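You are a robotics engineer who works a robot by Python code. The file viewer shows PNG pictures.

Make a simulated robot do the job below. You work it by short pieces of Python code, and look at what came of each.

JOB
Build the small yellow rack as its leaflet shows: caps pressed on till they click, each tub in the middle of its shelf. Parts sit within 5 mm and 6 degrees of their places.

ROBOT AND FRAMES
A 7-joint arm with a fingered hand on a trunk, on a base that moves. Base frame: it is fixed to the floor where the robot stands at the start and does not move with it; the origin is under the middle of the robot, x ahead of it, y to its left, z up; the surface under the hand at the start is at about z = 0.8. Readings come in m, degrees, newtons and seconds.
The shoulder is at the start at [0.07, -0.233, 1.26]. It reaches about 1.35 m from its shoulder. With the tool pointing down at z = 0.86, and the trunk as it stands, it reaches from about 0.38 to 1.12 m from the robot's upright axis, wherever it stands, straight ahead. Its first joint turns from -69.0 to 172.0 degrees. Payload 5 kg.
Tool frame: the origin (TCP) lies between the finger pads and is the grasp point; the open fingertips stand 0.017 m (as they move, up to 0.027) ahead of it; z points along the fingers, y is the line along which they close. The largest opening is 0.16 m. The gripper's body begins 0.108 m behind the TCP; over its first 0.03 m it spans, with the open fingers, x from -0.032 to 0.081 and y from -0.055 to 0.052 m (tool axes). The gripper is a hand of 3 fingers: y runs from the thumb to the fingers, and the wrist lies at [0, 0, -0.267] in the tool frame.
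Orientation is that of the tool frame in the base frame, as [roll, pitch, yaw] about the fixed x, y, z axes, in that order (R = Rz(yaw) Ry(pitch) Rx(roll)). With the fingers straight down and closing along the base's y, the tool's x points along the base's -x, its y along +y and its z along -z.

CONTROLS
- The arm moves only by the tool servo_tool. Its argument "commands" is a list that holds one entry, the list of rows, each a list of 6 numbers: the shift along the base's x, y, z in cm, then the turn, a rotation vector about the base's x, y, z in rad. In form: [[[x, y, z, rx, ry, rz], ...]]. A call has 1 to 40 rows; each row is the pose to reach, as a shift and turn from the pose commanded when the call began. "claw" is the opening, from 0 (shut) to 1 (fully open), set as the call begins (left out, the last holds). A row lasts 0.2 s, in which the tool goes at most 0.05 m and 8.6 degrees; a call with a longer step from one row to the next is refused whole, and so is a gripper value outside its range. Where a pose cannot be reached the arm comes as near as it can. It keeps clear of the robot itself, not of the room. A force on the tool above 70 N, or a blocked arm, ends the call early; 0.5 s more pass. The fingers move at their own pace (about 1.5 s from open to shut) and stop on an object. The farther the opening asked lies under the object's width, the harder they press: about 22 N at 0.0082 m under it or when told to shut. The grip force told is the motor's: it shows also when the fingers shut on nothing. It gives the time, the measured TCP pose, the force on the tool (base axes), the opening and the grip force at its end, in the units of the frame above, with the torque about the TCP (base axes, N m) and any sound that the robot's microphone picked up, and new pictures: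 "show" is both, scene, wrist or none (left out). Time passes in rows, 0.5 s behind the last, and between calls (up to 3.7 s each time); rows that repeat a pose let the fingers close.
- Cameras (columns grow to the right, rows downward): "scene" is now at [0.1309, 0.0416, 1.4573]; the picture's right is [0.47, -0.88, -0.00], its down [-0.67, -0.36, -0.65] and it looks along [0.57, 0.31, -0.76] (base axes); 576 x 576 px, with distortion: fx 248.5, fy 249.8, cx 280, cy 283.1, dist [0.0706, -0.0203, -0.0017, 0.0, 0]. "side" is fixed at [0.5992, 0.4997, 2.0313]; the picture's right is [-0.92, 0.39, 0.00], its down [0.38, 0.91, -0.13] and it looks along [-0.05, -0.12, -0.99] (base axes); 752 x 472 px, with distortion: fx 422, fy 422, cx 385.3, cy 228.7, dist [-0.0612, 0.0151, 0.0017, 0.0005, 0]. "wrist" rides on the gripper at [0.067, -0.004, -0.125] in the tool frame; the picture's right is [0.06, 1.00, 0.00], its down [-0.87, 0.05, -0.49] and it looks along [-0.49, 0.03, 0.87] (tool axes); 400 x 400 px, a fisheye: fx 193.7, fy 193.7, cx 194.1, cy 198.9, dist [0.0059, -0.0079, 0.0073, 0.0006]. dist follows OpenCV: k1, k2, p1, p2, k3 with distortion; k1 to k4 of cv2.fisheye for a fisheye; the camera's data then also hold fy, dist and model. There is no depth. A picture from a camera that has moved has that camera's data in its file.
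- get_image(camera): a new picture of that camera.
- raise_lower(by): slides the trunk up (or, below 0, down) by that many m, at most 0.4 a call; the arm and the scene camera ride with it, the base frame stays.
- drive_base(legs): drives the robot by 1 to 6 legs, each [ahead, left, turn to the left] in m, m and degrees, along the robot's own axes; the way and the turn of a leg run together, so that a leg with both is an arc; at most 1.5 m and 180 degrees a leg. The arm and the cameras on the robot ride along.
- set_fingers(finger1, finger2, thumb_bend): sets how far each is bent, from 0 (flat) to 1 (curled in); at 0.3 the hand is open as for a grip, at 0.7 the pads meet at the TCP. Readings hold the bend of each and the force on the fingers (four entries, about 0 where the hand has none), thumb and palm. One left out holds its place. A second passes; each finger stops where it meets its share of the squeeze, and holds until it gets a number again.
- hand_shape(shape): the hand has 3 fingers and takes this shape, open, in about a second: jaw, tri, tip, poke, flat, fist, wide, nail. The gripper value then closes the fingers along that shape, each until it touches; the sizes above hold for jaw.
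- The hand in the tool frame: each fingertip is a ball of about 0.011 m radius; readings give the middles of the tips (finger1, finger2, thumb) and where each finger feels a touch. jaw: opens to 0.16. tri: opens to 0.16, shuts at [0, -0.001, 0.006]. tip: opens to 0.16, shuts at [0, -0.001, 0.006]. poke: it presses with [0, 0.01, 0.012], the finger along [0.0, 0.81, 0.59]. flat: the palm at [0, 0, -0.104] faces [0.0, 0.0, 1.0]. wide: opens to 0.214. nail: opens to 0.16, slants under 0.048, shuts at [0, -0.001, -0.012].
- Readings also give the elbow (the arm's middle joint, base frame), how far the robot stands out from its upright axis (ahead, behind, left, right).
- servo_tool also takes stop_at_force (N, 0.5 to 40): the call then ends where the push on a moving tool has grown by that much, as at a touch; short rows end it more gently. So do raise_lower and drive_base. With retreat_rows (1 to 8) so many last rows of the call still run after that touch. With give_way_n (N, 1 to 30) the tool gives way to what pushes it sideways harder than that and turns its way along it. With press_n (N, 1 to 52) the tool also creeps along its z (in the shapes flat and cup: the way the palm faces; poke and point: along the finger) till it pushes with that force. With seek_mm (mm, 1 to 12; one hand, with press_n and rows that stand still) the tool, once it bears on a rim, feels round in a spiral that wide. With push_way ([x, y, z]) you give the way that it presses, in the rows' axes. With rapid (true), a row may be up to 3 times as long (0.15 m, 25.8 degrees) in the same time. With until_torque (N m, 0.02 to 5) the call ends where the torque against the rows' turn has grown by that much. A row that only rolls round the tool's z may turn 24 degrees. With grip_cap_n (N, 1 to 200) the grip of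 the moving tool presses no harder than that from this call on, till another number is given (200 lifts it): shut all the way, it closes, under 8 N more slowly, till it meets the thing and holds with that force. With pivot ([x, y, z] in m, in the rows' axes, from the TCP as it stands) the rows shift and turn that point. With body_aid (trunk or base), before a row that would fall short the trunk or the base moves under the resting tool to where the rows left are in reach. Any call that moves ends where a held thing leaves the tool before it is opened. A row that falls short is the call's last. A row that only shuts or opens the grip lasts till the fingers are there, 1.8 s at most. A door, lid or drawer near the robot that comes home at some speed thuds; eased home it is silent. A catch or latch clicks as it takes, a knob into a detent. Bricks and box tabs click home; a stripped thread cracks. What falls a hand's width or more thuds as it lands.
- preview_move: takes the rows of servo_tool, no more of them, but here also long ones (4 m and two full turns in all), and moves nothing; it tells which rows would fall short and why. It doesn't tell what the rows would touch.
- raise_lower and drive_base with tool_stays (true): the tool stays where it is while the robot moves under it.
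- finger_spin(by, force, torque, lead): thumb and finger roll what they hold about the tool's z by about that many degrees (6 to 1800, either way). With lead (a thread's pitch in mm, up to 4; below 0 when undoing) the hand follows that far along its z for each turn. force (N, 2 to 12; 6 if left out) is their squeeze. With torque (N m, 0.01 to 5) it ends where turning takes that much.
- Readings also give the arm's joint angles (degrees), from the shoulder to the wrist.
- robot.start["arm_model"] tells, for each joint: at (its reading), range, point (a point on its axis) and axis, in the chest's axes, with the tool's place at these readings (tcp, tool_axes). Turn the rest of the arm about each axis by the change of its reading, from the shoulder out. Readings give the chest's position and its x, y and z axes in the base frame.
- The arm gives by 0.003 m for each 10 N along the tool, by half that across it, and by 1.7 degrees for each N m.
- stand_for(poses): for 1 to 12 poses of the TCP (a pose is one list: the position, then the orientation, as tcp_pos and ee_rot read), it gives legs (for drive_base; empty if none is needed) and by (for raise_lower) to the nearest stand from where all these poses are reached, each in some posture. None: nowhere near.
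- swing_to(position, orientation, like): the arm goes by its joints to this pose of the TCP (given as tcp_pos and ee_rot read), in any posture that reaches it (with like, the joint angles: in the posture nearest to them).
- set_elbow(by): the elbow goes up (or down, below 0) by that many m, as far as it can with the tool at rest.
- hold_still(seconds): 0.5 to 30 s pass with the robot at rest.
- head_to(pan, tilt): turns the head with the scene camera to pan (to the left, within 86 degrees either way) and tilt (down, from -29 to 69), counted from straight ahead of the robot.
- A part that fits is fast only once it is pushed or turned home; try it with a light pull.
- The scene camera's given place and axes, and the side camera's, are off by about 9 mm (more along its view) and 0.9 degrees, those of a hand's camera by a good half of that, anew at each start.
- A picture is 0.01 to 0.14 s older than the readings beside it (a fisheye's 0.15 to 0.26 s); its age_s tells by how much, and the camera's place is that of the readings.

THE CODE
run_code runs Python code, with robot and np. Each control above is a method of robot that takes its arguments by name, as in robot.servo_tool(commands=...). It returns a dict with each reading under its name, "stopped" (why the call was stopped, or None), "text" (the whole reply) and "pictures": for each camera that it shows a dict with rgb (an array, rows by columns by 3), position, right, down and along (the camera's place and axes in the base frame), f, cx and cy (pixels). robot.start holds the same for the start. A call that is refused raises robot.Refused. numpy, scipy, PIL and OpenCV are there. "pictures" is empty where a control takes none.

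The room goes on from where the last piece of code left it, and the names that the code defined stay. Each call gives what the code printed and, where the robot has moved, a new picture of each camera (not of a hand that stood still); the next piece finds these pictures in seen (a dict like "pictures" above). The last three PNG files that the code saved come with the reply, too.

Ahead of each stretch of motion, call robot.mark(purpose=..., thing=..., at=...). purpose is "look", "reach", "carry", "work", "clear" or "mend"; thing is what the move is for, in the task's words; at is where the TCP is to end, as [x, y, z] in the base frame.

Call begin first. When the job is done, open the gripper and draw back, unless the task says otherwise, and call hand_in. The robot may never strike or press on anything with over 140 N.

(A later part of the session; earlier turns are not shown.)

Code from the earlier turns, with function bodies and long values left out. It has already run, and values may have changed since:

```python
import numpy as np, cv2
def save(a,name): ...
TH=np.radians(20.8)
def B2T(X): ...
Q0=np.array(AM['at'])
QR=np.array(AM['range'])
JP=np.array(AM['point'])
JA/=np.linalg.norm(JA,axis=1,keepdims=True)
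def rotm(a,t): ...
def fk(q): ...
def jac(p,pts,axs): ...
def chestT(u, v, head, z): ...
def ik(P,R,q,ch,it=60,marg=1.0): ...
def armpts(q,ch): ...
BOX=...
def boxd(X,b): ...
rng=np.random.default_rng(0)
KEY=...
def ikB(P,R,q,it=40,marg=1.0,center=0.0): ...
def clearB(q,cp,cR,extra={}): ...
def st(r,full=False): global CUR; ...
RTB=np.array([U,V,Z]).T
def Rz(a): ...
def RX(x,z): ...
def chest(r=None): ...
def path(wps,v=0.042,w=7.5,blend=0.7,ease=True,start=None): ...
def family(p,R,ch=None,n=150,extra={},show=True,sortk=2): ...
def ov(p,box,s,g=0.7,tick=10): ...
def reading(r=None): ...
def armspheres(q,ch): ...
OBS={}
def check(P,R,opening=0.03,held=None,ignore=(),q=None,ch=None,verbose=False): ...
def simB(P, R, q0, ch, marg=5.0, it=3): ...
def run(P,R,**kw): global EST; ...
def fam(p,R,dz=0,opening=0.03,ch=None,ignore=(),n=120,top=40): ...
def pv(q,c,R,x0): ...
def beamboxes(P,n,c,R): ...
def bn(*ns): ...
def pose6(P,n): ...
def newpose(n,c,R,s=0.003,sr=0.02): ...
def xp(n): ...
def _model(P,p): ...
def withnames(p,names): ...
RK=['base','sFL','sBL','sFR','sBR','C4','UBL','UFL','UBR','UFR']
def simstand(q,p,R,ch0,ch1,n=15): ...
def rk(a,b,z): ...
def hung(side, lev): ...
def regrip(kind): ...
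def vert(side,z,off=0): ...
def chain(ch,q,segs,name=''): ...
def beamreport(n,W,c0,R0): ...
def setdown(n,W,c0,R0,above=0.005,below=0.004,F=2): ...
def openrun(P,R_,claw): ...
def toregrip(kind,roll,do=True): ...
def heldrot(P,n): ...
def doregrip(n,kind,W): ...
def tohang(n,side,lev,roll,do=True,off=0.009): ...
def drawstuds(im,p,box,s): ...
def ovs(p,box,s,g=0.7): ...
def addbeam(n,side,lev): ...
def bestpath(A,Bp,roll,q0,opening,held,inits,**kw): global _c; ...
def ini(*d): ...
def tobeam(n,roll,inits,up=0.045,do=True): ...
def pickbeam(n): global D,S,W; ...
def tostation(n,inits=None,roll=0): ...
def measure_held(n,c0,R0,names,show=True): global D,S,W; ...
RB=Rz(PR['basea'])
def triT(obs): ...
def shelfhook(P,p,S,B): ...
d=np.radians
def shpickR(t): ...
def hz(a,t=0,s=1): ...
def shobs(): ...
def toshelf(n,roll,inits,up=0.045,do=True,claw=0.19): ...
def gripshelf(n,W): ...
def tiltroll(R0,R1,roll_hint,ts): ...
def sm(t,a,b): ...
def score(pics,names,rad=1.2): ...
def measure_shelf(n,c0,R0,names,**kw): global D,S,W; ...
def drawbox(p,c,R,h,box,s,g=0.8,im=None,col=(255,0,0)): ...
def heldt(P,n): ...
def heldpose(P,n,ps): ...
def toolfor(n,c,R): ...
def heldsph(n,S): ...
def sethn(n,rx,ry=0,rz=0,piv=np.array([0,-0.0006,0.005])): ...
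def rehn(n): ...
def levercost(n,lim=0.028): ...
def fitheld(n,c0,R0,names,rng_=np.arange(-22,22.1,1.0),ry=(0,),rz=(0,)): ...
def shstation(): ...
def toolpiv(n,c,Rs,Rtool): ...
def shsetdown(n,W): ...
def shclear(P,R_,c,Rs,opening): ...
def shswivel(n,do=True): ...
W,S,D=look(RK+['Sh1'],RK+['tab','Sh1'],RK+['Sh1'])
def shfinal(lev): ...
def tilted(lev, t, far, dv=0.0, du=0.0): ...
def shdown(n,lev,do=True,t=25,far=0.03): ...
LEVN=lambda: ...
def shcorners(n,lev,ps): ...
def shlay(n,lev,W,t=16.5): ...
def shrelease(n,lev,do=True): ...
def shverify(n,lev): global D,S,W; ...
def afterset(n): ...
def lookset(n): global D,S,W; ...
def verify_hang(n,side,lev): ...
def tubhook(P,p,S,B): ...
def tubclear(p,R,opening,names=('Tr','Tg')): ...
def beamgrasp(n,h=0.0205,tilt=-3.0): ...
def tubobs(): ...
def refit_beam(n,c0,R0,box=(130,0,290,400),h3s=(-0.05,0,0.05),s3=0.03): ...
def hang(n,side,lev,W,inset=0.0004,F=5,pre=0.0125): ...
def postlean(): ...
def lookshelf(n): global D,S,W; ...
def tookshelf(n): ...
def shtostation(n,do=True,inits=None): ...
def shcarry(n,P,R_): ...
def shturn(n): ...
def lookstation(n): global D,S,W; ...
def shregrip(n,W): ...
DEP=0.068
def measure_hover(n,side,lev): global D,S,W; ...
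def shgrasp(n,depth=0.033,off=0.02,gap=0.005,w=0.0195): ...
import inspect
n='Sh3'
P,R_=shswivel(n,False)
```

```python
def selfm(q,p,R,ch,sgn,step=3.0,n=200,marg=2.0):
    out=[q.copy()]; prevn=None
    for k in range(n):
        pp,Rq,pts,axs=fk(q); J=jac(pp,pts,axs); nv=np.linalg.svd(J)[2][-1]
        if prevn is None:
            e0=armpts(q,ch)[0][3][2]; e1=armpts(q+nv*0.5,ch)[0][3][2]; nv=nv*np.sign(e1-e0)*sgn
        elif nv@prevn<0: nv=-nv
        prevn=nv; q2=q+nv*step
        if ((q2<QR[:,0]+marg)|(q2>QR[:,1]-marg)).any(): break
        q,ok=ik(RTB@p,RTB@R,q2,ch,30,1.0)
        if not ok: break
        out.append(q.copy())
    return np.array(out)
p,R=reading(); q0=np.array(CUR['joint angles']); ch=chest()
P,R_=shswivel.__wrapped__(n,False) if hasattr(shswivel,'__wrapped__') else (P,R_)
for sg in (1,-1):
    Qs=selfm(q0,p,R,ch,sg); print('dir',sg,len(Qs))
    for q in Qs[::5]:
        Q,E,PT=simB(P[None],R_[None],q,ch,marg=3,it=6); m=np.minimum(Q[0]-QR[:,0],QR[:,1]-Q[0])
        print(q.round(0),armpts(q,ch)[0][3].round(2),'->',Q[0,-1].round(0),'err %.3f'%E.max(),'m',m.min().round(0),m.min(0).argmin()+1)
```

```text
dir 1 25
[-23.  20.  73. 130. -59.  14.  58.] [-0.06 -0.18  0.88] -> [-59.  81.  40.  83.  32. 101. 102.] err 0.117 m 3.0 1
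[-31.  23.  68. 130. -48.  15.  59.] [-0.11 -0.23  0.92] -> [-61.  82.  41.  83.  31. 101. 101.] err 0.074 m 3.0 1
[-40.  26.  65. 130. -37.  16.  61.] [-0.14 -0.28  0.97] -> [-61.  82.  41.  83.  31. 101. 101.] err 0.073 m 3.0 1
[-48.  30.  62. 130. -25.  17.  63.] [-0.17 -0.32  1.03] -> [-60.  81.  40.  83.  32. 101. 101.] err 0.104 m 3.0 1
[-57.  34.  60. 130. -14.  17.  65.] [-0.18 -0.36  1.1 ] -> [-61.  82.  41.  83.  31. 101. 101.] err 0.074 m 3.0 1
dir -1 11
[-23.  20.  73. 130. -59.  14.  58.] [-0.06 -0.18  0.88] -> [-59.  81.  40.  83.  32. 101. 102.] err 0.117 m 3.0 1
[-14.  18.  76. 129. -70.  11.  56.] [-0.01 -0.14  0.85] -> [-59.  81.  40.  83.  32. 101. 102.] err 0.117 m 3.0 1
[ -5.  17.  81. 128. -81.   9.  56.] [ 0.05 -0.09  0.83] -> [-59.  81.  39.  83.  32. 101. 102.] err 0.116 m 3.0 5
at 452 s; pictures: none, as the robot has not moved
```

```python
print(JP.round(3),JA.round(3),Q0)
print('now'); o=fam(p,R,n=400)
print('regrip'); o=fam(P[-1],R_[-1],n=400)
```

```text
[[ 0.065 -0.146  0.001]
 [ 0.065 -0.234  0.001]
 [ 0.202 -0.173  0.077]
 [ 0.508  0.005  0.253]
 [ 0.359  0.404  0.227]
 [ 0.397  0.423  0.143]
 [ 0.397  0.423  0.088]] [[ 0.    -1.    -0.001]
 [ 0.487  0.001 -0.873]
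 [ 0.813  0.364  0.454]
 [-0.446 -0.11   0.888]
 [ 0.789  0.419  0.448]
 [-0.468  0.884 -0.002]
 [ 0.006  0.001 -1.   ]] [118.93 -21.37 -83.26  93.44 -83.71  26.32 117.88]
now
   [ -4.  16.  82. 128. -83.   9.  55.] (0.144, 'hB4') m 1 [ 0.07 -0.08  0.83]
   [-12.  18.  78. 129. -73.  11.  56.] (0.144, 'hB4') m 11 [ 0.01 -0.12  0.84]
   [-21.  20.  73. 129. -61.  13.  57.] (0.144, 'hB4') m 15 [-0.05 -0.18  0.87]
   [-29.  22.  70. 130. -51.  14.  59.] (0.144, 'hB4') m 14 [-0.1  -0.22  0.91]
   [-36.  25.  67. 130. -42.  15.  60.] (0.144, 'hB4') m 14 [-0.13 -0.26  0.95]
   [-43.  28.  64. 130. -32.  16.  62.] (0.144, 'hB4') m 14 [-0.15 -0.3   1.  ]
   [-51.  31.  61. 130. -22.  17.  63.] (0.144, 'hB4') m 14 [-0.17 -0.33  1.05]
   [ 123.  146. -120.  130.  -15.   17.   64.] (0.144, 'hB4') m 1 [-0.18 -0.36  1.1 ]
   [-58.  35.  59. 130. -13.  17.  65.] (0.144, 'hB4') m 8 [-0.18 -0.37  1.1 ]
   [-65.  38.  58. 130.  -4.  18.  66.] (0.127, 'big') m 1 [-0.17 -0.39  1.16]
   [ 112.  140. -122.  130.   -0.   18.   67.] (0.117, 'big') m 7 [-0.17 -0.4   1.18]
   [ 102.  136. -123.  130.   12.   17.   69.] (0.089, 'big') m 11 [-0.15 -0.43  1.26]
   [  93.  132. -123.  130.   21.   17.   71.] (0.075, 'big') m 14 [-0.12 -0.45  1.32]
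   [  84.  128. -122.  130.   31.   16.   72.] (0.066, 'big') m 14 [-0.09 -0.45  1.37]
   [  75.  125. -119.  130.   39.   16.   73.] (0.063, 'big') m 14 [-0.05 -0.46  1.41]
   [  66.  122. -117.  130.   47.   15.   75.] (0.066, 'big') m 14 [-0.01 -0.45  1.45]
   [  57.  120. -113.  130.   54.   14.   75.] (0.071, 'big') m 14 [ 0.03 -0.45  1.48]
   [  48.  118. -109.  129.   60.   13.   76.] (0.079, 'big') m 15 [ 0.06 -0.44  1.5 ]
   [  38.  117. -104.  129.   66.   12.   77.] (0.089, 'big') m 15 [ 0.1  -0.43  1.52]
   [ 29. 116. -99. 129.  71.  11.  78.] (0.101, 'big') m 13 [ 0.13 -0.42  1.54]
   [ 16. 115. -92. 129.  79.  10.  78.] (0.119, 'big') m 5 [ 0.18 -0.4   1.55]
regrip
   [-14.  69.  12.  78.  61. 114. 147.] (0.14, 'big') m 1 [ 0.22 -0.38  1.16]
   [-26.  75.  15.  80.  54. 107. 132.] (0.116, 'big') m 8 [ 0.22 -0.4   1.22]
   [-36.  78.  21.  81.  48. 104. 121.] (0.107, 'big') m 11 [ 0.22 -0.41  1.26]
   [-46.  80.  28.  82.  41. 102. 112.] (0.102, 'big') m 13 [ 0.21 -0.42  1.28]
   [ 127.   99. -146.   82.   36.  101.  107.] (0.1, 'big') m 1 [ 0.21 -0.42  1.29]
   [-56.  81.  36.  82.  35. 101. 105.] (0.099, 'big') m 10 [ 0.21 -0.42  1.3 ]
   [ 116.   98. -136.   83.   29.  100.   99.] (0.098, 'big') m 11 [ 0.21 -0.42  1.31]
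   [-65.  82.  45.  83.  28. 100.  98.] (0.098, 'big') m 1 [ 0.21 -0.42  1.31]
   [ 106.   98. -127.   83.   22.  100.   91.] (0.096, 'big') m 15 [ 0.21 -0.42  1.32]
   [  96.   97. -117.   84.   14.   99.   83.] (0.096, 'big') m 16 [ 0.21 -0.42  1.34]
   [  87.   97. -108.   84.    7.   99.   76.] (0.096, 'big') m 16 [ 0.21 -0.42  1.35]
   [ 76.  97. -97.  84.  -2.  99.  67.] (0.098, 'big') m 16 [ 0.22 -0.42  1.36]
   [ 67.  97. -88.  84.  -9.  99.  60.] (0.1, 'big') m 16 [ 0.22 -0.42  1.37]
   [ 57.  97. -79.  84. -15.  99.  53.] (0.102, 'big') m 16 [ 0.23 -0.42  1.38]
   [ 47.  97. -70.  83. -21. 100.  47.] (0.105, 'big') m 15 [ 0.23 -0.41  1.39]
   [ 38.  97. -61.  83. -27. 100.  41.] (0.109, 'big') m 15 [ 0.24 -0.41  1.39]
   [ 29.  97. -52.  83. -31. 101.  36.] (0.112, 'big') m 14 [ 0.25 -0.41  1.4 ]
   [ 19.  97. -43.  82. -36. 101.  30.] (0.117, 'big') m 14 [ 0.26 -0.4   1.41]
   [  7.  98. -33.  82. -42. 102.  23.] (0.124, 'big') m 13 [ 0.27 -0.4   1.42]
   [ -4. 100. -24.  81. -48. 104.  16.] (0.132, 'big') m 11 [ 0.28 -0.39  1.43]
   [-14. 102. -17.  80. -53. 106.   8.] (0.144, 'big') m 9 [ 0.3  -0.38  1.45]
   [-23. 105. -12.  79. -58. 109.  -1.] (0.162, 'big') m 6 [ 0.32 -0.36  1.47]
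   [-30. 109. -11.  78. -61. 114. -10.] (0.186, 'big') m 1 [ 0.34 -0.33  1.49]
at 452 s; pictures: none, as the robot has not moved
```

```python
for k in (2,4,6,8,9):
    print('row',k,P[k].round(3),np.degrees(np.arctan2(R_[k][1,2],R_[k][0,2])).round(0))
    o=family(P[k],R_[k],n=300,show=False)
    for q,c,nm,m,el in sorted([x for x in o if x[0][1]<90],key=lambda x:x[0][4]): print('   ',q.round(0),el.round(2),round(m))
```

```text
row 2 [ 0.532 -0.126  1.173] 51.0
    [-12.  25.  79. 118. -83.  25.  50.] [ 0.04 -0.18  0.88] 1
    [-20.  27.  75. 119. -72.  29.  52.] [-0.01 -0.22  0.9 ] 12
    [-30.  29.  72. 119. -60.  32.  54.] [-0.07 -0.27  0.94] 24
    [-37.  31.  69. 120. -51.  34.  56.] [-0.1  -0.3   0.98] 24
    [-44.  33.  67. 120. -41.  35.  59.] [-0.12 -0.33  1.02] 22
    [-51.  36.  65. 121. -31.  37.  61.] [-0.14 -0.36  1.07] 15
    [-60.  39.  63. 121. -19.  38.  65.] [-0.15 -0.39  1.13] 6
row 4 [ 0.547 -0.143  1.173] 66.0
    [-20.  38.  71. 105. -83.  40.  42.] [ 0.05 -0.29  0.96] 1
    [-28.  40.  69. 106. -74.  44.  44.] [ 0.01 -0.32  0.99] 10
    [-35.  42.  68. 107. -64.  48.  47.] [-0.02 -0.35  1.03] 20
    [-45.  44.  66. 109. -50.  51.  52.] [-0.05 -0.38  1.08] 21
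    [-52.  46.  65. 109. -40.  53.  56.] [-0.06 -0.4   1.12] 14
    [-60.  48.  65. 110. -28.  55.  60.] [-0.07 -0.42  1.17] 6
row 6 [ 0.568 -0.147  1.173] 81.0
    [-30.  54.  61.  93. -83.  58.  29.] [ 0.09 -0.39  1.09] 1
    [-38.  56.  61.  94. -74.  62.  32.] [ 0.07 -0.41  1.12] 10
    [-45.  57.  62.  96. -65.  65.  36.] [ 0.05 -0.42  1.15] 19
    [-53.  59.  63.  97. -53.  68.  42.] [ 0.04 -0.43  1.18] 13
    [-59.  60.  63.  98. -44.  69.  47.] [ 0.03 -0.44  1.21] 7
    [-64.  60.  64.  99. -34.  71.  53.] [ 0.03 -0.45  1.23] 2
row 8 [ 0.591 -0.138  1.173] 96.0
    [-59.  79.  56.  82. -83.  85.   3.] [ 0.19 -0.43  1.3 ] 1
    [-65.  78.  61.  83. -74.  85.  11.] [ 0.18 -0.43  1.3 ] 1
row 9 [ 0.598 -0.127  1.173] 104.0
    [-63.  79.  41.  83.  51.  96. 118.] [ 0.19 -0.43  1.29] 3
    [-54.  79.  33.  82.  58.  97. 127.] [ 0.19 -0.42  1.28] 12
    [-44.  77.  26.  81.  65.  99. 135.] [ 0.2  -0.42  1.26] 16
    [-24.  71.  16.  79.  74. 107. 153.] [ 0.2  -0.4   1.19] 8
at 452 s; pictures: none, as the robot has not moved
```

```python
cS,RS=shstation()
def lowerposes():
    Rg=R_[-1]; g=P[-1]; out=[]
    # regrip pose -> lifted -> over the rack (heading 90, level) -> final (pitched)
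    c0,R0=shfinal(2); L=R0[:,0]; Rf=RX(np.cross([0,0,1],-L),-L); gf=c0+L*(0.127-DEP)
    return [(g+[0,0,0.03],Rg),(gf+[0,0,0.09],rotm(RB[:,0],-d(8))@Rf),(gf+[0,0,0.04],rotm(RB[:,0],-d(5))@Rf),(gf,rotm(RB[:,0],-d(-3))@Rf),(gf-RB[:,1]*0.135,rotm(RB[:,0],-d(-3))@Rf)]
P2,R2=path(lowerposes(),start=(P[-1],R_[-1])); PA=np.vstack([P,P2]); RA=np.concatenate([R_,R2])
ch=chest()
for dz in (-0.1,0,0.05,0.1,0.14,0.18):
    ch1=(ch[0]+[0,0,dz],ch[1]); q1,ok=simstand(q0,p,R,ch,ch1); Qs=selfm(q1,p,R,ch1,1); print('dz',dz,ok)
    for q in list(Qs[::8])+[Qs[-1]]:
        Q,E,PT=simB(PA[None],RA[None],q,ch1,marg=3,it=6); m=np.minimum(Q[0]-QR[:,0],QR[:,1]-Q[0])
        print('  ',q.round(0),armpts(q,ch1)[0][3].round(2),'->',Q[0,len(P)-1].round(0),Q[0,-1].round(0),'err %.3f'%E.max(),'m',m.min().round(0),m.min(0).argmin()+1,'dq',np.abs(np.diff(Q[0],axis=0)).max().round(0))
```

```text
dz -0.1 True
   [-22.  29.  77. 133. -60.  11.  71.] [-0.01 -0.24  0.81] -> [-63.  82.  68.  86. -81.  88.  13.] [-58.  67.  66.  97. -46.  76.  51.] err 0.050 m 3.0 1 dq 31.0
   [-37.  32.  74. 134. -42.  13.  73.] [-0.09 -0.31  0.89] -> [-63.  82.  68.  86. -81.  88.  13.] [-58.  67.  66.  97. -46.  76.  51.] err 0.050 m 3.0 1 dq 31.0
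   [-53.  36.  72. 134. -24.  14.  75.] [-0.14 -0.36  0.98] -> [-63.  82.  68.  86. -81.  88.  13.] [-58.  67.  66.  97. -46.  76.  51.] err 0.050 m 3.0 1 dq 31.0
   [-63.  39.  71. 134. -13.  14.  76.] [-0.16 -0.39  1.05] -> [-63.  82.  68.  86. -81.  88.  13.] [-58.  67.  66.  97. -46.  76.  51.] err 0.050 m 3.0 1 dq 31.0
dz 0 True
   [-23.  20.  72. 129. -59.  13.  58.] [-0.06 -0.18  0.88] -> [-59.  81.  40.  83.  32. 101. 102.] [ 51.  99. -97.  89.  75.  71. 120.] err 0.331 m 3.0 1 dq 164.0
   [-36.  25.  66. 130. -41.  15.  60.] [-0.13 -0.26  0.95] -> [-61.  82.  41.  83.  31. 101. 101.] [ 51.  99. -97.  89.  75.  71. 120.] err 0.331 m 3.0 1 dq 164.0
   [-50.  31.  62. 130. -23.  17.  63.] [-0.17 -0.33  1.05] -> [-60.  81.  41.  83.  31. 101. 101.] [ 51.  99. -97.  89.  75.  71. 120.] err 0.331 m 3.0 1 dq 164.0
   [-64.  38.  58. 130.  -5.  18.  66.] [-0.17 -0.39  1.15] -> [-42.  79.  25.  81.  44. 103. 116.] [-64.  76.  45.  83.  81.  96. 169.] err 0.486 m 2.0 1 dq 137.0
   [-64.  38.  58. 130.  -5.  18.  66.] [-0.17 -0.39  1.15] -> [-42.  79.  25.  81.  44. 103. 116.] [-64.  76.  45.  83.  81.  96. 169.] err 0.486 m 2.0 1 dq 137.0
dz 0.05 True
   [-23.  17.  70. 126. -59.  15.  51.] [-0.08 -0.16  0.92] -> [-63.  83.  37.  81.  23. 100.  87.] [  95.  103. -131.   91.   43.   78.   96.] err 0.098 m 3.0 1 dq 137.0
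   [-36.  22.  63. 127. -41.  17.  54.] [-0.15 -0.24  0.99] -> [-61.  83.  36.  81.  24. 100.  89.] [  95.  103. -131.   91.   43.   78.   96.] err 0.062 m 3.0 1 dq 137.0
   [-49.  29.  57. 127. -23.  19.  58.] [-0.18 -0.31  1.08] -> [-61.  83.  36.  81.  24. 100.  88.] [  95.  103. -131.   91.   43.   78.   96.] err 0.139 m 3.0 1 dq 137.0
   [-62.  36.  53. 128.  -5.  20.  61.] [-0.18 -0.38  1.18] -> [-61.  83.  36.  81.  24. 100.  88.] [  95.  103. -131.   91.   43.   78.   96.] err 0.142 m 3.0 1 dq 137.0
   [-63.  37.  52. 128.  -3.  20.  62.] [-0.17 -0.39  1.19] -> [-62.  83.  36.  81.  24. 100.  88.] [  95.  103. -131.   91.   42.   78.   95.] err 0.152 m 3.0 1 dq 137.0
dz 0.1 True
   [-24.  15.  67. 123. -59.  16.  45.] [-0.1  -0.14  0.96] -> [-50. 102.   7.  74. -54. 108.  -4.] [-31.  66.  33.  81. -80.  72.   6.] err 0.000 m 3.0 5 dq 24.0
   [-36.  20.  59. 124. -41.  19.  48.] [-0.16 -0.22  1.03] -> [-61.  86.  30.  79.  10.  99.  70.] [  93.   93. -144.   82.   81.   71.  118.] err 0.033 m 3.0 1 dq 87.0
   [-48.  27.  53. 124. -23.  21.  52.] [-0.18 -0.3   1.11] -> [-61.  86.  30.  79.  10.  99.  69.] [  93.   93. -144.   82.   81.   71.  118.] err 0.033 m 3.0 1 dq 92.0
   [-59.  35.  47. 124.  -5.  22.  57.] [-0.18 -0.37  1.21] -> [-61.  86.  30.  79.  10.  99.  69.] [  93.   93. -144.   82.   81.   71.  118.] err 0.033 m 3.0 1 dq 92.0
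   [-63.  39.  46. 125.   2.  22.  58.] [-0.17 -0.39  1.24] -> [-61.  86.  30.  79.  10.  99.  69.] [  93.   93. -144.   82.   81.   71.  118.] err 0.032 m 3.0 1 dq 92.0
dz 0.14 True
   [-24.  13.  65. 120. -59.  17.  40.] [-0.11 -0.13  1.  ] -> [-32.  88.  -3.  77.  -2.  99.  53.] [-50.  82.   2.  81.  66.  78. 108.] err 0.002 m 3.0 1 dq 57.0
   [-36.  19.  57. 121. -41.  21.  44.] [-0.16 -0.21  1.06] -> [-62.  96.  23.  74. -39. 103.  14.] [-29.  67.  25.  78. -81.  74.  -0.] err 0.000 m 3.0 5 dq 27.0
   [-47.  26.  50. 121. -23.  23.  48.] [-0.18 -0.29  1.14] -> [-62.  98.  22.  73. -43. 104.   8.] [-28.  67.  25.  78. -81.  74.  -0.] err 0.001 m 3.0 1 dq 22.0
   [-57.  34.  44. 122.  -5.  24.  53.] [-0.17 -0.36  1.23] -> [-63.  99.  22.  73. -45. 105.   6.] [-30.  67.  26.  78. -79.  75.   1.] err 0.000 m 3.0 1 dq 21.0
   [-64.  40.  40. 122.   7.  24.  56.] [-0.15 -0.39  1.29] -> [-63.  98.  22.  73. -44. 104.   7.] [-29.  67.  25.  78. -80.  74.   0.] err 0.000 m 2.0 1 dq 22.0
dz 0.18 True
   [-24.  12.  63. 117. -59.  19.  35.] [-0.12 -0.12  1.04] -> [  2.  85. -39.  74.  10. 100.  62.] [-24.  68.  16.  74. -81.  77.  -6.] err 0.000 m 3.0 5 dq 52.0
   [-35.  18.  55. 118. -41.  23.  39.] [-0.17 -0.2   1.1 ] -> [ -1.  85. -36.  74.  13. 100.  66.] [-31.  70.  18.  77. -67.  79.   5.] err 0.000 m 15.0 6 dq 40.0
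   [-46.  25.  47. 118. -23.  25.  45.] [-0.18 -0.28  1.17] -> [ -2.  85. -35.  73.  13. 100.  66.] [-36.  71.  19.  79. -57.  80.  12.] err 0.000 m 12.0 1 dq 37.0
   [-55.  34.  40. 118.  -5.  26.  50.] [-0.17 -0.35  1.25] -> [ -2.  84. -35.  73.  14. 100.  67.] [-39.  71.  21.  80. -48.  81.  19.] err 0.000 m 5.0 1 dq 34.0
   [-63.  42.  35. 118.  11.  26.  55.] [-0.14 -0.4   1.33] -> [ -2.  84. -35.  73.  14. 100.  67.] [-41.  71.  21.  81. -44.  81.  23.] err 0.000 m 3.0 1 dq 34.0
at 452 s; pictures: none, as the robot has not moved
```

```python
Q0s,E0,_=simB(PA[None,:12],RA[None,:12],q0,ch,marg=3,it=6)
for k in (2,4,5):
  for dz in (0.15,0.17,0.185):
    ch1=(ch[0]+[0,0,dz],ch[1]); q1,ok=simstand(Q0s[0,k],PA[k],RA[k],ch,ch1)
    Q,E,PT=simB(PA[None,k:],RA[None,k:],q1,ch1,marg=3,it=8); m=np.minimum(Q[0]-QR[:,0],QR[:,1]-Q[0])
    print(k,dz,q1.round(0),'->',Q[0,len(P)-1-k].round(0),Q[0,-1].round(0),'err %.3f'%E.max(),'m',m.min().round(0),m.min(0).argmin()+1,'dq',np.abs(np.diff(Q[0],axis=0)).max().round(0))
k=4;dz=0.185; ch1=(ch[0]+[0,0,dz],ch[1]); q1,ok=simstand(Q0s[0,k],PA[k],RA[k],ch,ch1); _=check(PA[k:],RA[k:],0.03,q=q1,ch=ch1,verbose=True)
print(CUR['trunk travel left (down, up)'])
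```

```text
2 0.15 [-29.  23.  64. 109. -65.  33.  35.] -> [-17.  87. -19.  76.   5. 100.  60.] [-28.  67.  23.  77. -80.  75.  -1.] err 0.000 m 3.0 5 dq 40.0
2 0.17 [-29.  23.  62. 108. -65.  34.  33.] -> [ -4.  86. -33.  74.   9. 100.  63.] [-26.  68.  18.  75. -81.  76.  -4.] err 0.000 m 3.0 5 dq 50.0
2 0.185 [-29.  23.  61. 106. -65.  34.  31.] -> [  4.  85. -42.  73.  10. 100.  62.] [-24.  69.  14.  73. -81.  77.  -7.] err 0.000 m 3.0 5 dq 53.0
4 0.15 [-33.  38.  57.  97. -71.  47.  27.] -> [-17.  87. -19.  76.   5. 100.  60.] [-28.  67.  23.  77. -80.  75.  -1.] err 0.000 m 4.0 5 dq 40.0
4 0.17 [-33.  38.  56.  96. -70.  48.  25.] -> [ -4.  86. -33.  74.  10. 100.  63.] [-26.  68.  18.  75. -81.  76.  -4.] err 0.000 m 3.0 5 dq 49.0
4 0.185 [-33.  38.  54.  95. -70.  48.  23.] -> [  4.  85. -41.  73.  10. 100.  62.] [-24.  69.  14.  73. -81.  77.  -7.] err 0.000 m 3.0 5 dq 52.0
5 0.15 [-35.  47.  52.  91. -73.  55.  21.] -> [-17.  87. -19.  76.   5. 100.  60.] [-28.  67.  23.  77. -80.  75.  -1.] err 0.000 m 4.0 5 dq 40.0
5 0.17 [-35.  47.  50.  89. -73.  56.  19.] -> [ -4.  86. -32.  74.  10. 100.  63.] [-26.  68.  18.  75. -81.  76.  -4.] err 0.000 m 3.0 5 dq 48.0
5 0.185 [-35.  47.  48.  88. -73.  56.  17.] -> [  3.  85. -40.  73.  11. 100.  63.] [-24.  69.  14.  73. -81.  77.  -7.] err 0.000 m 3.0 5 dq 51.0
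0 [ 0.547 -0.143  1.173] [-33.  38.  54.  95. -70.  48.  23.] True (0.057, 'hand', 'UFR') [-0.02 -0.32  1.18]
1 [ 0.557 -0.148  1.173] [-34.  47.  49.  88. -74.  55.  17.] True (0.064, 'hand', 'UFR') [ 0.03 -0.36  1.23]
2 [ 0.568 -0.147  1.173] [-34.  57.  40.  81. -78.  64.   8.] True (0.066, 'hand', 'UFR') [ 0.09 -0.39  1.29]
3 [ 0.58  -0.144  1.173] [-33.  69.  25.  75. -79.  76.  -3.] True (0.069, 'hand', 'UFR') [ 0.17 -0.41  1.37]
4 [ 0.591 -0.138  1.173] [-26.  83.  -0.  73. -65.  91.  -3.] True (0.063, 'hand', 'UBR') [ 0.25 -0.4   1.46]
5 [ 0.598 -0.127  1.173] [-15.  87. -19.  75. -31.  96.  24.] True (0.05, 'hand', 'UBR') [ 0.27 -0.4   1.49]
6 [ 0.603 -0.117  1.173] [ -2.  86. -35.  74.   4.  99.  57.] True (0.04, 'hand', 'UBR') [ 0.27 -0.39  1.48]
7 [ 0.604 -0.115  1.173] [  4.  85. -41.  73.  10. 100.  62.] True (0.038, 'hand', 'UBR') [ 0.27 -0.39  1.47]
8 [ 0.604 -0.114  1.18 ] [  2.  86. -39.  74.   8. 100.  61.] True (0.04, 'hand', 'UBR') [ 0.27 -0.39  1.48]
9 [ 0.602 -0.102  1.2  ] [-10.  89. -25.  78. -13.  96.  43.] True (0.033, 'hand', 'UBR') [ 0.27 -0.4   1.51]
10 [ 0.597 -0.068  1.214] [-14.  85.  -8.  80. -65.  86.   4.] True (0.026, 'hand', 'UBR') [ 0.27 -0.4   1.48]
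11 [ 0.591 -0.029  1.224] [-20.  67.  24.  86. -81.  62.  10.] True (0.025, 'hand', 'UBR') [ 0.2  -0.39  1.34]
12 [0.585 0.006 1.228] [-19.  58.  33.  95. -78.  51.  22.] True (0.033, 'hand', 'UBR') [ 0.16 -0.37  1.27]
13 [0.583 0.021 1.206] [-19.  54.  33.  96. -76.  48.  23.] True (0.036, 'hand', 'UBR') [ 0.14 -0.35  1.24]
14 [0.582 0.02  1.171] [-19.  53.  29.  92. -75.  52.  18.] True (0.024, 'hand', 'UFR') [ 0.14 -0.34  1.23]
15 [0.583 0.002 1.15 ] [-18.  54.  25.  87. -76.  57.  12.] True (0.036, 'hand', 'UFR') [ 0.14 -0.35  1.23]
16 [ 0.583 -0.035  1.147] [-20.  58.  23.  83. -78.  62.   7.] True (0.028, 'hand', 'UFR') [ 0.15 -0.36  1.26]
17 [ 0.583 -0.075  1.146] [-22.  62.  21.  78. -80.  69.   0.] True (0.025, 'hand', 'UFR') [ 0.17 -0.38  1.3 ]
18 [ 0.584 -0.105  1.146] [-23.  67.  16.  74. -81.  75.  -5.] True (0.036, 'hand', 'UBR') [ 0.18 -0.39  1.34]
19 [ 0.584 -0.113  1.146] [-24.  69.  14.  73. -81.  77.  -7.] True (0.041, 'hand', 'UBR') [ 0.19 -0.39  1.35]
rows 20 ik True margin (3, 5) qend [-24.  69.  14.  73. -81.  77.  -7.] elbow [ 0.19 -0.39  1.35]
   [(('hand', 'UFR'), (0.024, 14)), (('hand', 'UBR'), (0.025, 11)), (('hand', 'hB4'), (0.025, 14)), (('hand', 'sSh2'), (0.038, 15)), (('hand', 'hB5'), (0.042, 11))]
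[-0.752, 0.188]
at 452 s; pictures: none, as the robot has not moved
```

```python
print(CUR['stands out'],CUR['robot x, y, heading'],B2T(ch[0]),TH)
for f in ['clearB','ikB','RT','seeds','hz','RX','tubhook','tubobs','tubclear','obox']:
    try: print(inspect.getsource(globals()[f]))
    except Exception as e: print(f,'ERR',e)
print(list(OBS.keys())); print(KEY)
import re
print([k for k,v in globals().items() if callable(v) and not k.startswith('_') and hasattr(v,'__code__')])
```

```text
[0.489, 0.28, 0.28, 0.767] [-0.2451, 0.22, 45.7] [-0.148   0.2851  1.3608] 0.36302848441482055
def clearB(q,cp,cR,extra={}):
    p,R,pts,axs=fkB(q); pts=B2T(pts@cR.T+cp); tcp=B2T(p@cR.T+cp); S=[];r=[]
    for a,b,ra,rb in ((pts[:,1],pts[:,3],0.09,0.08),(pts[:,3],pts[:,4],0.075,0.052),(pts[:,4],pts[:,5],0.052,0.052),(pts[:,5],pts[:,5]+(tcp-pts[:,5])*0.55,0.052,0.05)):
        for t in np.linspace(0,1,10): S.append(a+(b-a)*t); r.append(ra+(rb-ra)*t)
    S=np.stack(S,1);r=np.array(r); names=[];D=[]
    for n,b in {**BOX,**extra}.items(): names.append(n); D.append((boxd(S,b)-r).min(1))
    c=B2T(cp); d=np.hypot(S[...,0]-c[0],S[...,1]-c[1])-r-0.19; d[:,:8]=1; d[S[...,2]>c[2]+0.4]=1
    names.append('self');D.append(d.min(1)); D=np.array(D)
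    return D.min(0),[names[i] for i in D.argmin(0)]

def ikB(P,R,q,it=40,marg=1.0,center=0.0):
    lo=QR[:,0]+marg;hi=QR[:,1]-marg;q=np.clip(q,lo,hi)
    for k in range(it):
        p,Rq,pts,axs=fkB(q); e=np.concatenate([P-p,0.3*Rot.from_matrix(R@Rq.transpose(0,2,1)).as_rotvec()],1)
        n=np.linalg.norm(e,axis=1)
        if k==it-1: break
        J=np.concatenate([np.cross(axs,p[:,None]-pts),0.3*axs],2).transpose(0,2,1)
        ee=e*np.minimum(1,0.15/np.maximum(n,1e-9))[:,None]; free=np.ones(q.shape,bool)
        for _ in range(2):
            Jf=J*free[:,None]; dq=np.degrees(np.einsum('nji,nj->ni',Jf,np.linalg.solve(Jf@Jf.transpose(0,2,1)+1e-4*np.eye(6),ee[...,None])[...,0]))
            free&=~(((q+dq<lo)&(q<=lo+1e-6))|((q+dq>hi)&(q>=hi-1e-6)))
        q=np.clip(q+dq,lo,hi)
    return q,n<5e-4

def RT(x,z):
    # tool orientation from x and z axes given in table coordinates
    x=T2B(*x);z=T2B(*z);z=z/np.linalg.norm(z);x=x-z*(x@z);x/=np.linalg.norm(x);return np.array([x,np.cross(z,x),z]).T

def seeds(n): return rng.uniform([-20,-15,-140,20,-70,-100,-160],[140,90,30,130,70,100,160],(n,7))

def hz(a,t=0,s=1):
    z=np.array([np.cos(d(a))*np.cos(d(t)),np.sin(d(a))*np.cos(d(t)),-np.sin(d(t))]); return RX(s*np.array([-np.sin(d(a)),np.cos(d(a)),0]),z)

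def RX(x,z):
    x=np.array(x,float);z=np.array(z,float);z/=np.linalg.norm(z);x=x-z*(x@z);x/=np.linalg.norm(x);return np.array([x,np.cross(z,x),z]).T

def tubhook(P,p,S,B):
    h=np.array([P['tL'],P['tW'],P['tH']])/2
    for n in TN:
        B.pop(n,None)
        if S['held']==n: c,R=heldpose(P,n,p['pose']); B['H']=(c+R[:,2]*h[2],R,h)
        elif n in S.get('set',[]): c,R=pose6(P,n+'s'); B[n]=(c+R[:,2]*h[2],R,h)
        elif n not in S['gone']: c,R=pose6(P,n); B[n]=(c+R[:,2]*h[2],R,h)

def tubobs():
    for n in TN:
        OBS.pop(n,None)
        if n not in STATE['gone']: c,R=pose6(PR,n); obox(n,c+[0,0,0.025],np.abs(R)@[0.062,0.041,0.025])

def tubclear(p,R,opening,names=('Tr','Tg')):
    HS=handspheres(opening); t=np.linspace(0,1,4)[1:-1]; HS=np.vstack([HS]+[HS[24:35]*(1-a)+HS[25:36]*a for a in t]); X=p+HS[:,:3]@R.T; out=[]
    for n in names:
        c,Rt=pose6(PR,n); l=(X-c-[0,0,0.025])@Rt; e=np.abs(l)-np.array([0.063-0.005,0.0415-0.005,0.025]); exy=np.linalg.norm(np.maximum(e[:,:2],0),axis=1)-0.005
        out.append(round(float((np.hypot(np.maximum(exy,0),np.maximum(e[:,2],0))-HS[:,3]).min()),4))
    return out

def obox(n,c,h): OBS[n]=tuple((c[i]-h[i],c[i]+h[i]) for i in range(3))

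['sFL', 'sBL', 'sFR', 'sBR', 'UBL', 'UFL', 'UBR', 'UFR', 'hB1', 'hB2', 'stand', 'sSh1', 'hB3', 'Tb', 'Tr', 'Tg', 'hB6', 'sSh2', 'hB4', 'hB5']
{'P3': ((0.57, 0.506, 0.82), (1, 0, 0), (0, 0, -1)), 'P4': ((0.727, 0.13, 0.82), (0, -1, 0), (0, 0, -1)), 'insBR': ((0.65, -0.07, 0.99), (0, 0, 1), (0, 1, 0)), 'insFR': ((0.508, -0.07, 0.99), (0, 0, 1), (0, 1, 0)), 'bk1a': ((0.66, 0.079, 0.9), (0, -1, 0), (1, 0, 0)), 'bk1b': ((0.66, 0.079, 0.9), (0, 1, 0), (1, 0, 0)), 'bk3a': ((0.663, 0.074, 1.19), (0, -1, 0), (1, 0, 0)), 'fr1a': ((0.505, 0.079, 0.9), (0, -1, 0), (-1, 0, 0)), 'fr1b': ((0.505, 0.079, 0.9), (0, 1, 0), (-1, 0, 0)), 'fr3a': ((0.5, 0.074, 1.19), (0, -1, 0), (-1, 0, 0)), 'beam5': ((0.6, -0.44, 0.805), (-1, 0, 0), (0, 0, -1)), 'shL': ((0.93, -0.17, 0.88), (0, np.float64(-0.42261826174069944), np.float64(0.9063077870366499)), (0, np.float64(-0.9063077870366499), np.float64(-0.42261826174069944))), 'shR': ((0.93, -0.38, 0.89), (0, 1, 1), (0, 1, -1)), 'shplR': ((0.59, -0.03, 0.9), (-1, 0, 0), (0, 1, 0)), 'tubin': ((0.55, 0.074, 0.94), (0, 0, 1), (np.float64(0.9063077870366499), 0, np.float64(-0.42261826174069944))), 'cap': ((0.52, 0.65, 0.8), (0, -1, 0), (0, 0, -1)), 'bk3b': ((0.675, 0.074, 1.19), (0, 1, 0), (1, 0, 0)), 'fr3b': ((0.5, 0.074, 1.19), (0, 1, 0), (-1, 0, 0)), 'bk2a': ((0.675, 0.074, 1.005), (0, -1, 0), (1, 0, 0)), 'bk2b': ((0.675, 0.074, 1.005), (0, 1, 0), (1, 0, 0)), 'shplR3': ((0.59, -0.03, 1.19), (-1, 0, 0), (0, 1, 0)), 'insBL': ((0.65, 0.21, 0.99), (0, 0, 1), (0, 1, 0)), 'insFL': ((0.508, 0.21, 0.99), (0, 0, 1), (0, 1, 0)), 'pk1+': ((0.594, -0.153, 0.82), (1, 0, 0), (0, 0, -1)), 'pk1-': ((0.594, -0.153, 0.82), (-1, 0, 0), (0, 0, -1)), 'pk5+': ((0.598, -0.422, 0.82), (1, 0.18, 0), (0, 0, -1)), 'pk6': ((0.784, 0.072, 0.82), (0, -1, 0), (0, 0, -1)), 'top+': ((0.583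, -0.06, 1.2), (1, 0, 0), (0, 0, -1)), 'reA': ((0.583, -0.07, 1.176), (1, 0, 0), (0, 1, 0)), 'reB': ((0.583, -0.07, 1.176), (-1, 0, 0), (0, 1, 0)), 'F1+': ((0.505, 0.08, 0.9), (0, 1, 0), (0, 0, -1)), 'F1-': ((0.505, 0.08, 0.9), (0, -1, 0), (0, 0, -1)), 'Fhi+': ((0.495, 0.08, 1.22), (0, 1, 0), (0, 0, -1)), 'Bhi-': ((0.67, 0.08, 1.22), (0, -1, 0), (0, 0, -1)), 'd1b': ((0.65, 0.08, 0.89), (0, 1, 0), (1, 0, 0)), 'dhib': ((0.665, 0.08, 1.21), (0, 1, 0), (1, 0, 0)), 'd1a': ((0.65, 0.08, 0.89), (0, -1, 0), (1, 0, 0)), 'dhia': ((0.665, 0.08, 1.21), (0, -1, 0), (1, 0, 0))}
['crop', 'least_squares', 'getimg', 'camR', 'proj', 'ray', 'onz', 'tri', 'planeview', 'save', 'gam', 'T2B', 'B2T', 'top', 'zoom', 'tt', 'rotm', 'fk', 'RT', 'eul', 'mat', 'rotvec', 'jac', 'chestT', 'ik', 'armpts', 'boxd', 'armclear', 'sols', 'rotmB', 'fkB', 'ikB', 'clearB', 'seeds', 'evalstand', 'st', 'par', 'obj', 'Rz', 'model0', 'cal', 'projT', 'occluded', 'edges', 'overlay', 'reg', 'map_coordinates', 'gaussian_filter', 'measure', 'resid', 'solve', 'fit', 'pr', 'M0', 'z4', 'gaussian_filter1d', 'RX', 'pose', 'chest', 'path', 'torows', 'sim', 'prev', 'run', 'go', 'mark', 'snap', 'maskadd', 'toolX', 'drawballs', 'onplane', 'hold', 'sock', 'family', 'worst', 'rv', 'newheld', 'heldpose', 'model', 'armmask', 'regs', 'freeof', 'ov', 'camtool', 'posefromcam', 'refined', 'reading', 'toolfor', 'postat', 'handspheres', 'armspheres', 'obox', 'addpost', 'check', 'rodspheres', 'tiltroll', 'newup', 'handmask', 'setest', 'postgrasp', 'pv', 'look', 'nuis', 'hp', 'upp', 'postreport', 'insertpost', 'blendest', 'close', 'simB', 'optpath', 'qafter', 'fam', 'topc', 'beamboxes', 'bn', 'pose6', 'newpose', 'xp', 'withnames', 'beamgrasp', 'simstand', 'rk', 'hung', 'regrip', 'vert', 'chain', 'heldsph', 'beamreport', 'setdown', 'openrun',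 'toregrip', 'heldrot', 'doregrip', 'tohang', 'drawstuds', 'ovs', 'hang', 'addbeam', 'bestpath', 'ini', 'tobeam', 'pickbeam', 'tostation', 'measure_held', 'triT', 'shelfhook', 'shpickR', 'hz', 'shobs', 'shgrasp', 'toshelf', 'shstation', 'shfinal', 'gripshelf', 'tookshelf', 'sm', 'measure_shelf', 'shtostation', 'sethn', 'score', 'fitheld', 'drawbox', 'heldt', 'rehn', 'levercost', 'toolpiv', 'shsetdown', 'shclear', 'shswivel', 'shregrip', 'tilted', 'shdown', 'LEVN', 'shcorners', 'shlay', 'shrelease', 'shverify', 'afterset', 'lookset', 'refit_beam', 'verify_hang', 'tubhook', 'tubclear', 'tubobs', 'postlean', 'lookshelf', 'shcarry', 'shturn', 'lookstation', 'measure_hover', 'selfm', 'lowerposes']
at 452 s; pictures: none, as the robot has not moved
```

```python
AB={**BOX,**OBS}
def armcl(Q,ch,ignore=()):
    return min(min((round(float((boxd(S_[:,:3],b)-S_[:,3]).min()),3),k) for k,b in {**BOX,**OBS}.items() if k not in ignore) for S_ in [armspheres(q,ch) for q in Q])
k=3; res=[]
for u in (-0.148,-0.08,0.0,0.06):
  for v in (0.2,0.285,0.35):
    for h in (-15,0,12,25,40):
      for z in (1.36,1.46):
        ch1=chestT(u,v,h,z); q1,ok=simstand(Q0s[0,k],PA[k],RA[k],ch,ch1,n=8)
        if not ok: continue
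        Q,E,PT=simB(PA[None,k:],RA[None,k:],q1,ch1,marg=3,it=6); m=np.minimum(Q[0]-QR[:,0],QR[:,1]-Q[0]); dq=np.abs(np.diff(Q[0],axis=0)).max()
        if E.max()<0.002: res.append((dq,u,v,h,z,m.min().round(0),m.min(0).argmin()+1,armcl(Q[0,::3],ch1),q1.round(0),Q[0,len(P)-1-k].round(0),Q[0,-1].round(0)))
res.sort(key=lambda a:a[0])
for x in res[:40]: print(round(x[0]),*x[1:])
```

```text
13 0.06 0.2 12 1.36 4.0 5 (-0.019, 'big') [-28.  22.  67. 137. -69.  38.  57.] [-13.  72.  19. 109. -78.  73.  22.] [-23.  47.  43. 118. -76.  56.  39.]
14 0.06 0.2 12 1.46 3.0 5 (-0.015, 'big') [-32.  18.  59. 130. -71.  37.  41.] [ -8.  72.   2. 103. -81.  71.   7.] [-27.  49.  33. 112. -74.  56.  25.]
15 0.06 0.2 25 1.46 3.0 5 (-0.003, 'big') [-39.  10.  74. 129. -72.  43.  38.] [-55.  66.  46. 106. -81.  74.   2.] [-48.  42.  53. 114. -72.  61.  22.]
15 0.06 0.2 25 1.36 3.0 5 (-0.004, 'big') [-35.  13.  85. 136. -71.  45.  55.] [-55.  64.  60. 111. -81.  76.  16.] [-46.  41.  64. 120. -70.  62.  37.]
15 0.0 0.2 25 1.46 3.0 5 (0.006, 'big') [-36.  14.  71. 126. -70.  39.  40.] [-48.  73.  37.  99. -81.  77.  -0.] [-41.  46.  49. 108. -73.  60.  23.]
16 0.0 0.2 25 1.36 3.0 5 (0.0, 'big') [-32.  18.  80. 133. -69.  40.  56.] [-51.  70.  54. 104. -81.  78.  13.] [-41.  46.  59. 115. -69.  61.  38.]
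16 -0.08 0.2 25 1.46 3.0 5 (0.022, 'big') [-31.  21.  65. 121. -67.  35.  41.] [-32.  84.  14.  89. -74.  85.  -2.] [-30.  50.  43.  99. -77.  58.  21.]
16 -0.148 0.2 25 1.36 5.0 5 (0.028, 'big') [-24.  30.  66. 122. -65.  31.  54.] [-30.  90.  17.  85. -68.  91.  10.] [-21.  55.  44.  97. -77.  58.  31.]
17 0.06 0.285 12 1.46 3.0 5 (0.042, 'big') [-34.  24.  63. 121. -73.  44.  37.] [-39.  93.  11.  98. -63.  89.  -1.] [-33.  56.  36. 103. -80.  64.  14.]
17 -0.08 0.2 25 1.36 3.0 5 (0.017, 'big') [-28.  25.  72. 127. -67.  34.  55.] [-46.  81.  42.  93. -81.  83.   6.] [-34.  52.  52. 106. -69.  60.  36.]
17 0.0 0.2 12 1.36 6.0 5 (-0.016, 'big') [-23.  26.  61. 133. -67.  34.  57.] [  7.  76.  -5. 102. -76.  76.  19.] [-17.  52.  35. 112. -72.  56.  39.]
17 0.06 0.2 0 1.36 3.0 5 (-0.02, 'big') [-18.  29.  48. 136. -67.  33.  58.] [ 32.  66. -26. 104. -81.  71.  21.] [ -8.  60.  13. 117. -56.  58.  45.]
17 0.0 0.285 12 1.36 3.0 5 (0.044, 'big') [-26.  31.  66. 124. -70.  41.  53.] [-33.  96.  15.  95. -65.  93.   6.] [-28.  61.  39. 105. -71.  67.  30.]
18 0.06 0.2 -15 1.36 3.0 5 (-0.015, 'big') [ -2.  33.  22. 131. -65.  28.  57.] [ 62.  51. -60.  96. -81.  73.  18.] [ 30.  58. -31. 111. -52.  58.  47.]
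19 -0.08 0.35 12 1.36 6.0 5 (0.082, 'UBR') [-23.  40.  60. 111. -69.  42.  48.] [-45. 105.  16.  82. -39. 106.  22.] [-41.  78.  34.  92. -43.  81.  39.]
20 0.06 0.2 0 1.46 3.0 5 (-0.027, 'big') [-23.  26.  42. 129. -69.  33.  42.] [ 37.  66. -43.  98. -81.  71.   8.] [ -8.  69.  -7. 111. -40.  61.  39.]
20 0.0 0.2 -15 1.36 3.0 5 (0.001, 'big') [  4.  34.  15. 126. -63.  25.  56.] [ 73.  47. -75.  87. -81.  78.  11.] [ 39.  54. -37. 103. -54.  58.  44.]
21 0.06 0.2 -15 1.46 3.0 5 (-0.011, 'big') [ -8.  30.  19. 125. -67.  28.  43.] [ 64.  50. -73.  90. -81.  74.   5.] [ 32.  59. -44. 105. -50.  60.  36.]
21 0.0 0.2 0 1.36 3.0 5 (-0.02, 'big') [-13.  32.  41. 131. -65.  29.  57.] [ 50.  65. -47.  96. -81.  74.  16.] [  4.  67.  -5. 111. -43.  61.  50.]
22 0.0 0.2 12 1.46 3.0 5 (-0.005, 'big') [-27.  23.  54. 126. -68.  34.  42.] [ 16.  74. -24.  95. -81.  74.   4.] [-26.  59.  24. 107. -59.  60.  30.]
22 -0.148 0.285 25 1.46 3.0 5 (0.082, 'UFR') [-30.  31.  65. 107. -68.  39.  38.] [-52. 103.   8.  74. -55. 109.  -6.] [-32.  66.  33.  81. -79.  73.   6.]
23 0.0 0.2 -15 1.46 3.0 5 (0.006, 'big') [ -1.  31.  13. 119. -65.  26.  43.] [ 75.  44. -88.  81. -81.  81.  -2.] [ 38.  53. -46.  97. -56.  60.  33.]
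24 0.0 0.2 0 1.46 3.0 5 (-0.028, 'big') [-17.  29.  36. 124. -66.  30.  43.] [ 54.  64. -62.  90. -81.  75.   4.] [  9.  70. -24. 106. -36.  63.  42.]
28 -0.08 0.2 0 1.36 3.0 5 (-0.006, 'big') [ -5.  36.  31. 123. -62.  25.  55.] [ 75.  60. -79.  83. -81.  83.   7.] [ 23.  65. -22. 101. -46.  62.  47.]
30 -0.08 0.2 -15 1.36 3.0 5 (0.023, 'big') [ 13.  34.   6. 118. -61.  23.  53.] [  89.   38. -102.   73.  -76.   93.    3.] [ 46.  45. -38.  91. -66.  57.  36.]
30 -0.08 0.2 0 1.46 3.0 5 (0.005, 'big') [ -9.  32.  28. 117. -63.  27.  42.] [ 77.  56. -94.  77. -81.  86.  -6.] [ 24.  63. -30.  95. -49.  63.  35.]
31 -0.08 0.2 12 1.36 3.0 5 (-0.014, 'big') [-17.  32.  52. 126. -64.  29.  56.] [ 51.  76. -52.  89. -81.  81.   9.] [-20.  69.  19. 106. -41.  63.  49.]
32 0.0 0.35 12 1.46 3.0 5 (0.082, 'UFR') [-32.  32.  61. 111. -73.  46.  35.] [-54. 112.   5.  85. -58. 107. -17.] [-56.  75.  36.  95. -40.  82.  29.]
32 0.06 0.285 -15 1.36 3.0 5 (0.035, 'big') [ -3.  39.  26. 124. -66.  36.  54.] [  94.   53. -109.   89.  -78.   93.   -3.] [ 36.  64. -37. 104. -54.  68.  40.]
32 -0.148 0.2 25 1.46 3.0 5 (0.039, 'big') [-26.  26.  60. 115. -65.  32.  41.] [  1.  89. -26.  85. -33.  91.  32.] [-21.  55.  35.  90. -79.  59.  18.]
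35 -0.08 0.2 -15 1.46 3.0 5 (0.04, 'big') [  8.  32.   5. 112. -63.  24.  41.] [  88.   33. -114.   68.  -73.   98.   -7.] [ 45.  45. -47.  85. -66.  60.  25.]
36 -0.148 0.2 -15 1.46 3.0 5 (0.072, 'big') [ 16.  31.  -2. 104. -62.  24.  40.] [  89.   26. -121.   57.  -59.  106.    3.] [ 53.  38. -51.  72. -75.  60.  16.]
38 0.06 0.285 -15 1.46 3.0 5 (0.046, 'big') [ -7.  37.  22. 117. -68.  36.  40.] [  92.   48. -119.   84.  -76.   94.  -13.] [ 37.  62. -46.  97. -59.  68.  26.]
38 -0.08 0.2 12 1.46 3.0 5 (-0.016, 'big') [-21.  28.  47. 120. -65.  30.  42.] [ 59.  73. -73.  84. -81.  83.  -4.] [-18.  73.   2. 101. -29.  67.  45.]
38 -0.148 0.2 -15 1.36 3.0 5 (0.06, 'big') [ 21.  34.  -1. 110. -60.  22.  51.] [  94.   30. -115.   62.  -63.  104.    8.] [ 54.  41. -45.  80. -70.  59.  30.]
39 -0.08 0.285 -15 1.46 3.0 5 (0.082, 'UFR') [  9.  38.   6. 105. -65.  32.  39.] [  95.   32. -132.   64.  -57.  110.   -2.] [ 53.  48. -56.  75. -77.  68.  11.]
41 -0.08 0.285 -15 1.36 3.0 5 (0.082, 'UFR') [ 14.  40.   8. 111. -62.  31.  51.] [ 100.   38. -125.   70.  -58.  107.    7.] [ 53.  50. -46.  83. -73.  66.  25.]
41 -0.148 0.2 0 1.36 3.0 5 (0.031, 'big') [  2.  38.  23. 117. -60.  24.  53.] [  92.   52. -107.   72.  -72.   96.    4.] [ 34.  58. -26.  91. -60.  60.  38.]
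41 -0.148 0.285 -15 1.46 3.0 5 (0.082, 'UFR') [ 18.  37.  -1.  97. -63.  31.  37.] [  90.   29. -126.   53.  -43.  112.   16.] [ 65.  43. -73.  64. -73.  77.   8.]
42 -0.148 0.285 -15 1.36 3.0 5 (0.082, 'UFR') [ 22.  39.   0. 103. -61.  30.  48.] [  97.   31. -124.   58.  -48.  112.   17.] [ 64.  45. -59.  71. -75.  71.  19.]
at 452 s; pictures: none, as the robot has not moved
```

```python
def tubR(th,yaw=0.0,s=1):
    # tool pitched down by th, pointing along +u turned by yaw; s=1: camera below / toward the robot
    z=np.array([np.cos(d(th)),0,-np.sin(d(th))]); x=s*np.array([-np.sin(d(th)),0,-np.cos(d(th))]); return Rz(yaw)@RX(x,z)
RACK={'rack':((0.494,0.67),(-0.075,0.237),(0.8,1.17))}
def evalp(ch,poses,n=24,extra=RACK):
    cp,cR=ch; P_=np.repeat([cR.T@(RTB@a-cp) for a,b in poses],n,0); Rr=np.repeat([cR.T@RTB@b for a,b in poses],n,0)
    sd=rng.uniform([-60,-15,-140,20,-70,-100,-160],[160,140,140,130,70,100,160],(len(P_),7))
    q,ok=ikB(P_,Rr,sd,30); c,nm=clearB(q,cp,cR,extra); m=np.minimum(q-QR[:,0],QR[:,1]-q).min(1)
    sc=np.where(ok,np.minimum(m,20)+np.minimum(c,0.02)*300-6-30*(c<-0.005),-50).reshape(len(poses),n); i=sc.argmax(1)+np.arange(len(poses))*n
    return sc.max(1),q[i],c[i],[nm[j] for j in i]
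def tubkeys(s,th=70):
    return [(np.array([0.857,0.168,0.833]),tubR(th,0.015,s)),(np.array([0.863,0.041,0.833]),tubR(th,-0.147,s)),
            (np.array([0.478,0.08,0.944]),tubR(th,0,s)),(np.array([0.40,0.08,1.07]),tubR(th,0,s)),(np.array([0.478,0.08,0.944]),tubR(22,0,s)),(np.array([0.545,0.08,0.944]),tubR(22,0,s)),(np.array([0.478,0.08,1.064]),tubR(22,0,s)),
            (np.array([0.585,0.312,0.833]),tubR(80,0,s)),(np.array([0.582,0.08,1.19]),tubR(80,0,s))]
import time; t0=time.time(); res=[]
for u in (-0.148,-0.07,0.0,0.07):
  for v in (0.2,0.285,0.36):
    for h in (-10,12,25,45):
      for z in (1.36,1.53):
        ch1=chestT(u,v,h,z); sc,q,c,nm=evalp(ch1,tubkeys(1),n=16); res.append((sc.min(),u,v,h,z,sc.round(0)))
res.sort(key=lambda a:-a[0]); print(time.time()-t0)
for x in res[:30]: print(round(x[0]),*x[1:])
print([x for x in res if x[1:4]==(-0.148,0.285,25)])
```

```text
12.901557445526123
3 -0.07 0.2 -10 1.53 [15. 16. 10.  3. 13. 14.  7. 16.  5.]
-20 -0.148 0.36 -10 1.53 [-20. -19.  11.  10.  20.  17.  14.   7.  12.]
-24 -0.148 0.2 -10 1.53 [-23. -24.  16.  11.  17.  17.  15.  11.  11.]
-33 -0.148 0.285 -10 1.53 [-33. -19.  16.  10.  20.  17.  13.  14.   6.]
-47 -0.148 0.2 -10 1.36 [-24. -47.  14.   6.  11.  14.   2.  12.  10.]
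-50 -0.148 0.2 12 1.36 [ 11.  13.   3. -50.   2.   5. -50.   6.  15.]
-50 -0.148 0.2 12 1.53 [ 16.  17.  14. -50.  20.  17.   6.   1.   7.]
-50 -0.148 0.2 25 1.36 [ -1.   7.  -3. -50. -50.   0. -50. -38.   9.]
-50 -0.148 0.2 25 1.53 [ 19.  13.   9. -50.  16.  17.   3. -25.  16.]
-50 -0.148 0.2 45 1.36 [ 10.  19. -50. -50. -50. -50. -50.   9.  10.]
-50 -0.148 0.2 45 1.53 [ 20.  13.   4. -50.  14.  14. -50.   7.   9.]
-50 -0.148 0.285 -10 1.36 [-21. -21.  13.   4.   9.  13. -50.  13.   1.]
-50 -0.148 0.285 12 1.36 [-18.  -6.   2. -50. -50.   3. -50.  15.  13.]
-50 -0.148 0.285 12 1.53 [ 10.  16.   9. -50.  18.  15.   6.  15.  13.]
-50 -0.148 0.285 25 1.36 [ 15.  13. -50. -50. -50.  -0. -50.   8.  16.]
-50 -0.148 0.285 25 1.53 [ 18.  17.   9. -50.  16.  17.   3.   1.  16.]
-50 -0.148 0.285 45 1.36 [ 18.  13. -50. -50. -50. -50. -50.   6.  10.]
-50 -0.148 0.285 45 1.53 [ 14.  20.   5. -50.  13.  14. -50.   3.  10.]
-50 -0.148 0.36 -10 1.36 [-29. -21.  13.   4.   9.  12. -50.  15.  11.]
-50 -0.148 0.36 12 1.36 [-22.  -6.   3. -50.   1.   4. -50.   9.  15.]
-50 -0.148 0.36 12 1.53 [  1.  12.  14. -50.  19.  17.   6.  16.  11.]
-50 -0.148 0.36 25 1.36 [ 12.  15.  -2. -50. -50.   1. -50.   2.  17.]
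-50 -0.148 0.36 25 1.53 [ 13.  18.   9. -50.  17.  17.   4.  13.  16.]
-50 -0.148 0.36 45 1.36 [ 19.  18. -50. -50. -50.  -1. -50.  17.  12.]
-50 -0.148 0.36 45 1.53 [ 20.  17.   7. -50.   9.  16.   3.  13.  13.]
-50 -0.07 0.2 -10 1.36 [-35. -44.   5. -50.   4.   7. -50.   9.  20.]
-50 -0.07 0.2 12 1.36 [-31.   3. -50. -50. -50.  -2. -50.  15.  12.]
-50 -0.07 0.2 12 1.53 [-27.  20.   6. -50.  -1.  15. -37.  12.   9.]
-50 -0.07 0.2 25 1.36 [ 15.  19. -50. -50. -50. -50. -50. -41.   7.]
-50 -0.07 0.2 25 1.53 [ 20.   7.   2. -50.   7.   6. -50.  10.   7.]
[(np.float64(-50.0), -0.148, 0.285, 25, 1.36, array([ 15.,  13., -50., -50., -50.,  -0., -50.,   8.,  16.])), (np.float64(-50.0), -0.148, 0.285, 25, 1.53, array([ 18.,  17.,   9., -50.,  16.,  17.,   3.,   1.,  16.]))]
at 452 s; pictures: none, as the robot has not moved
```

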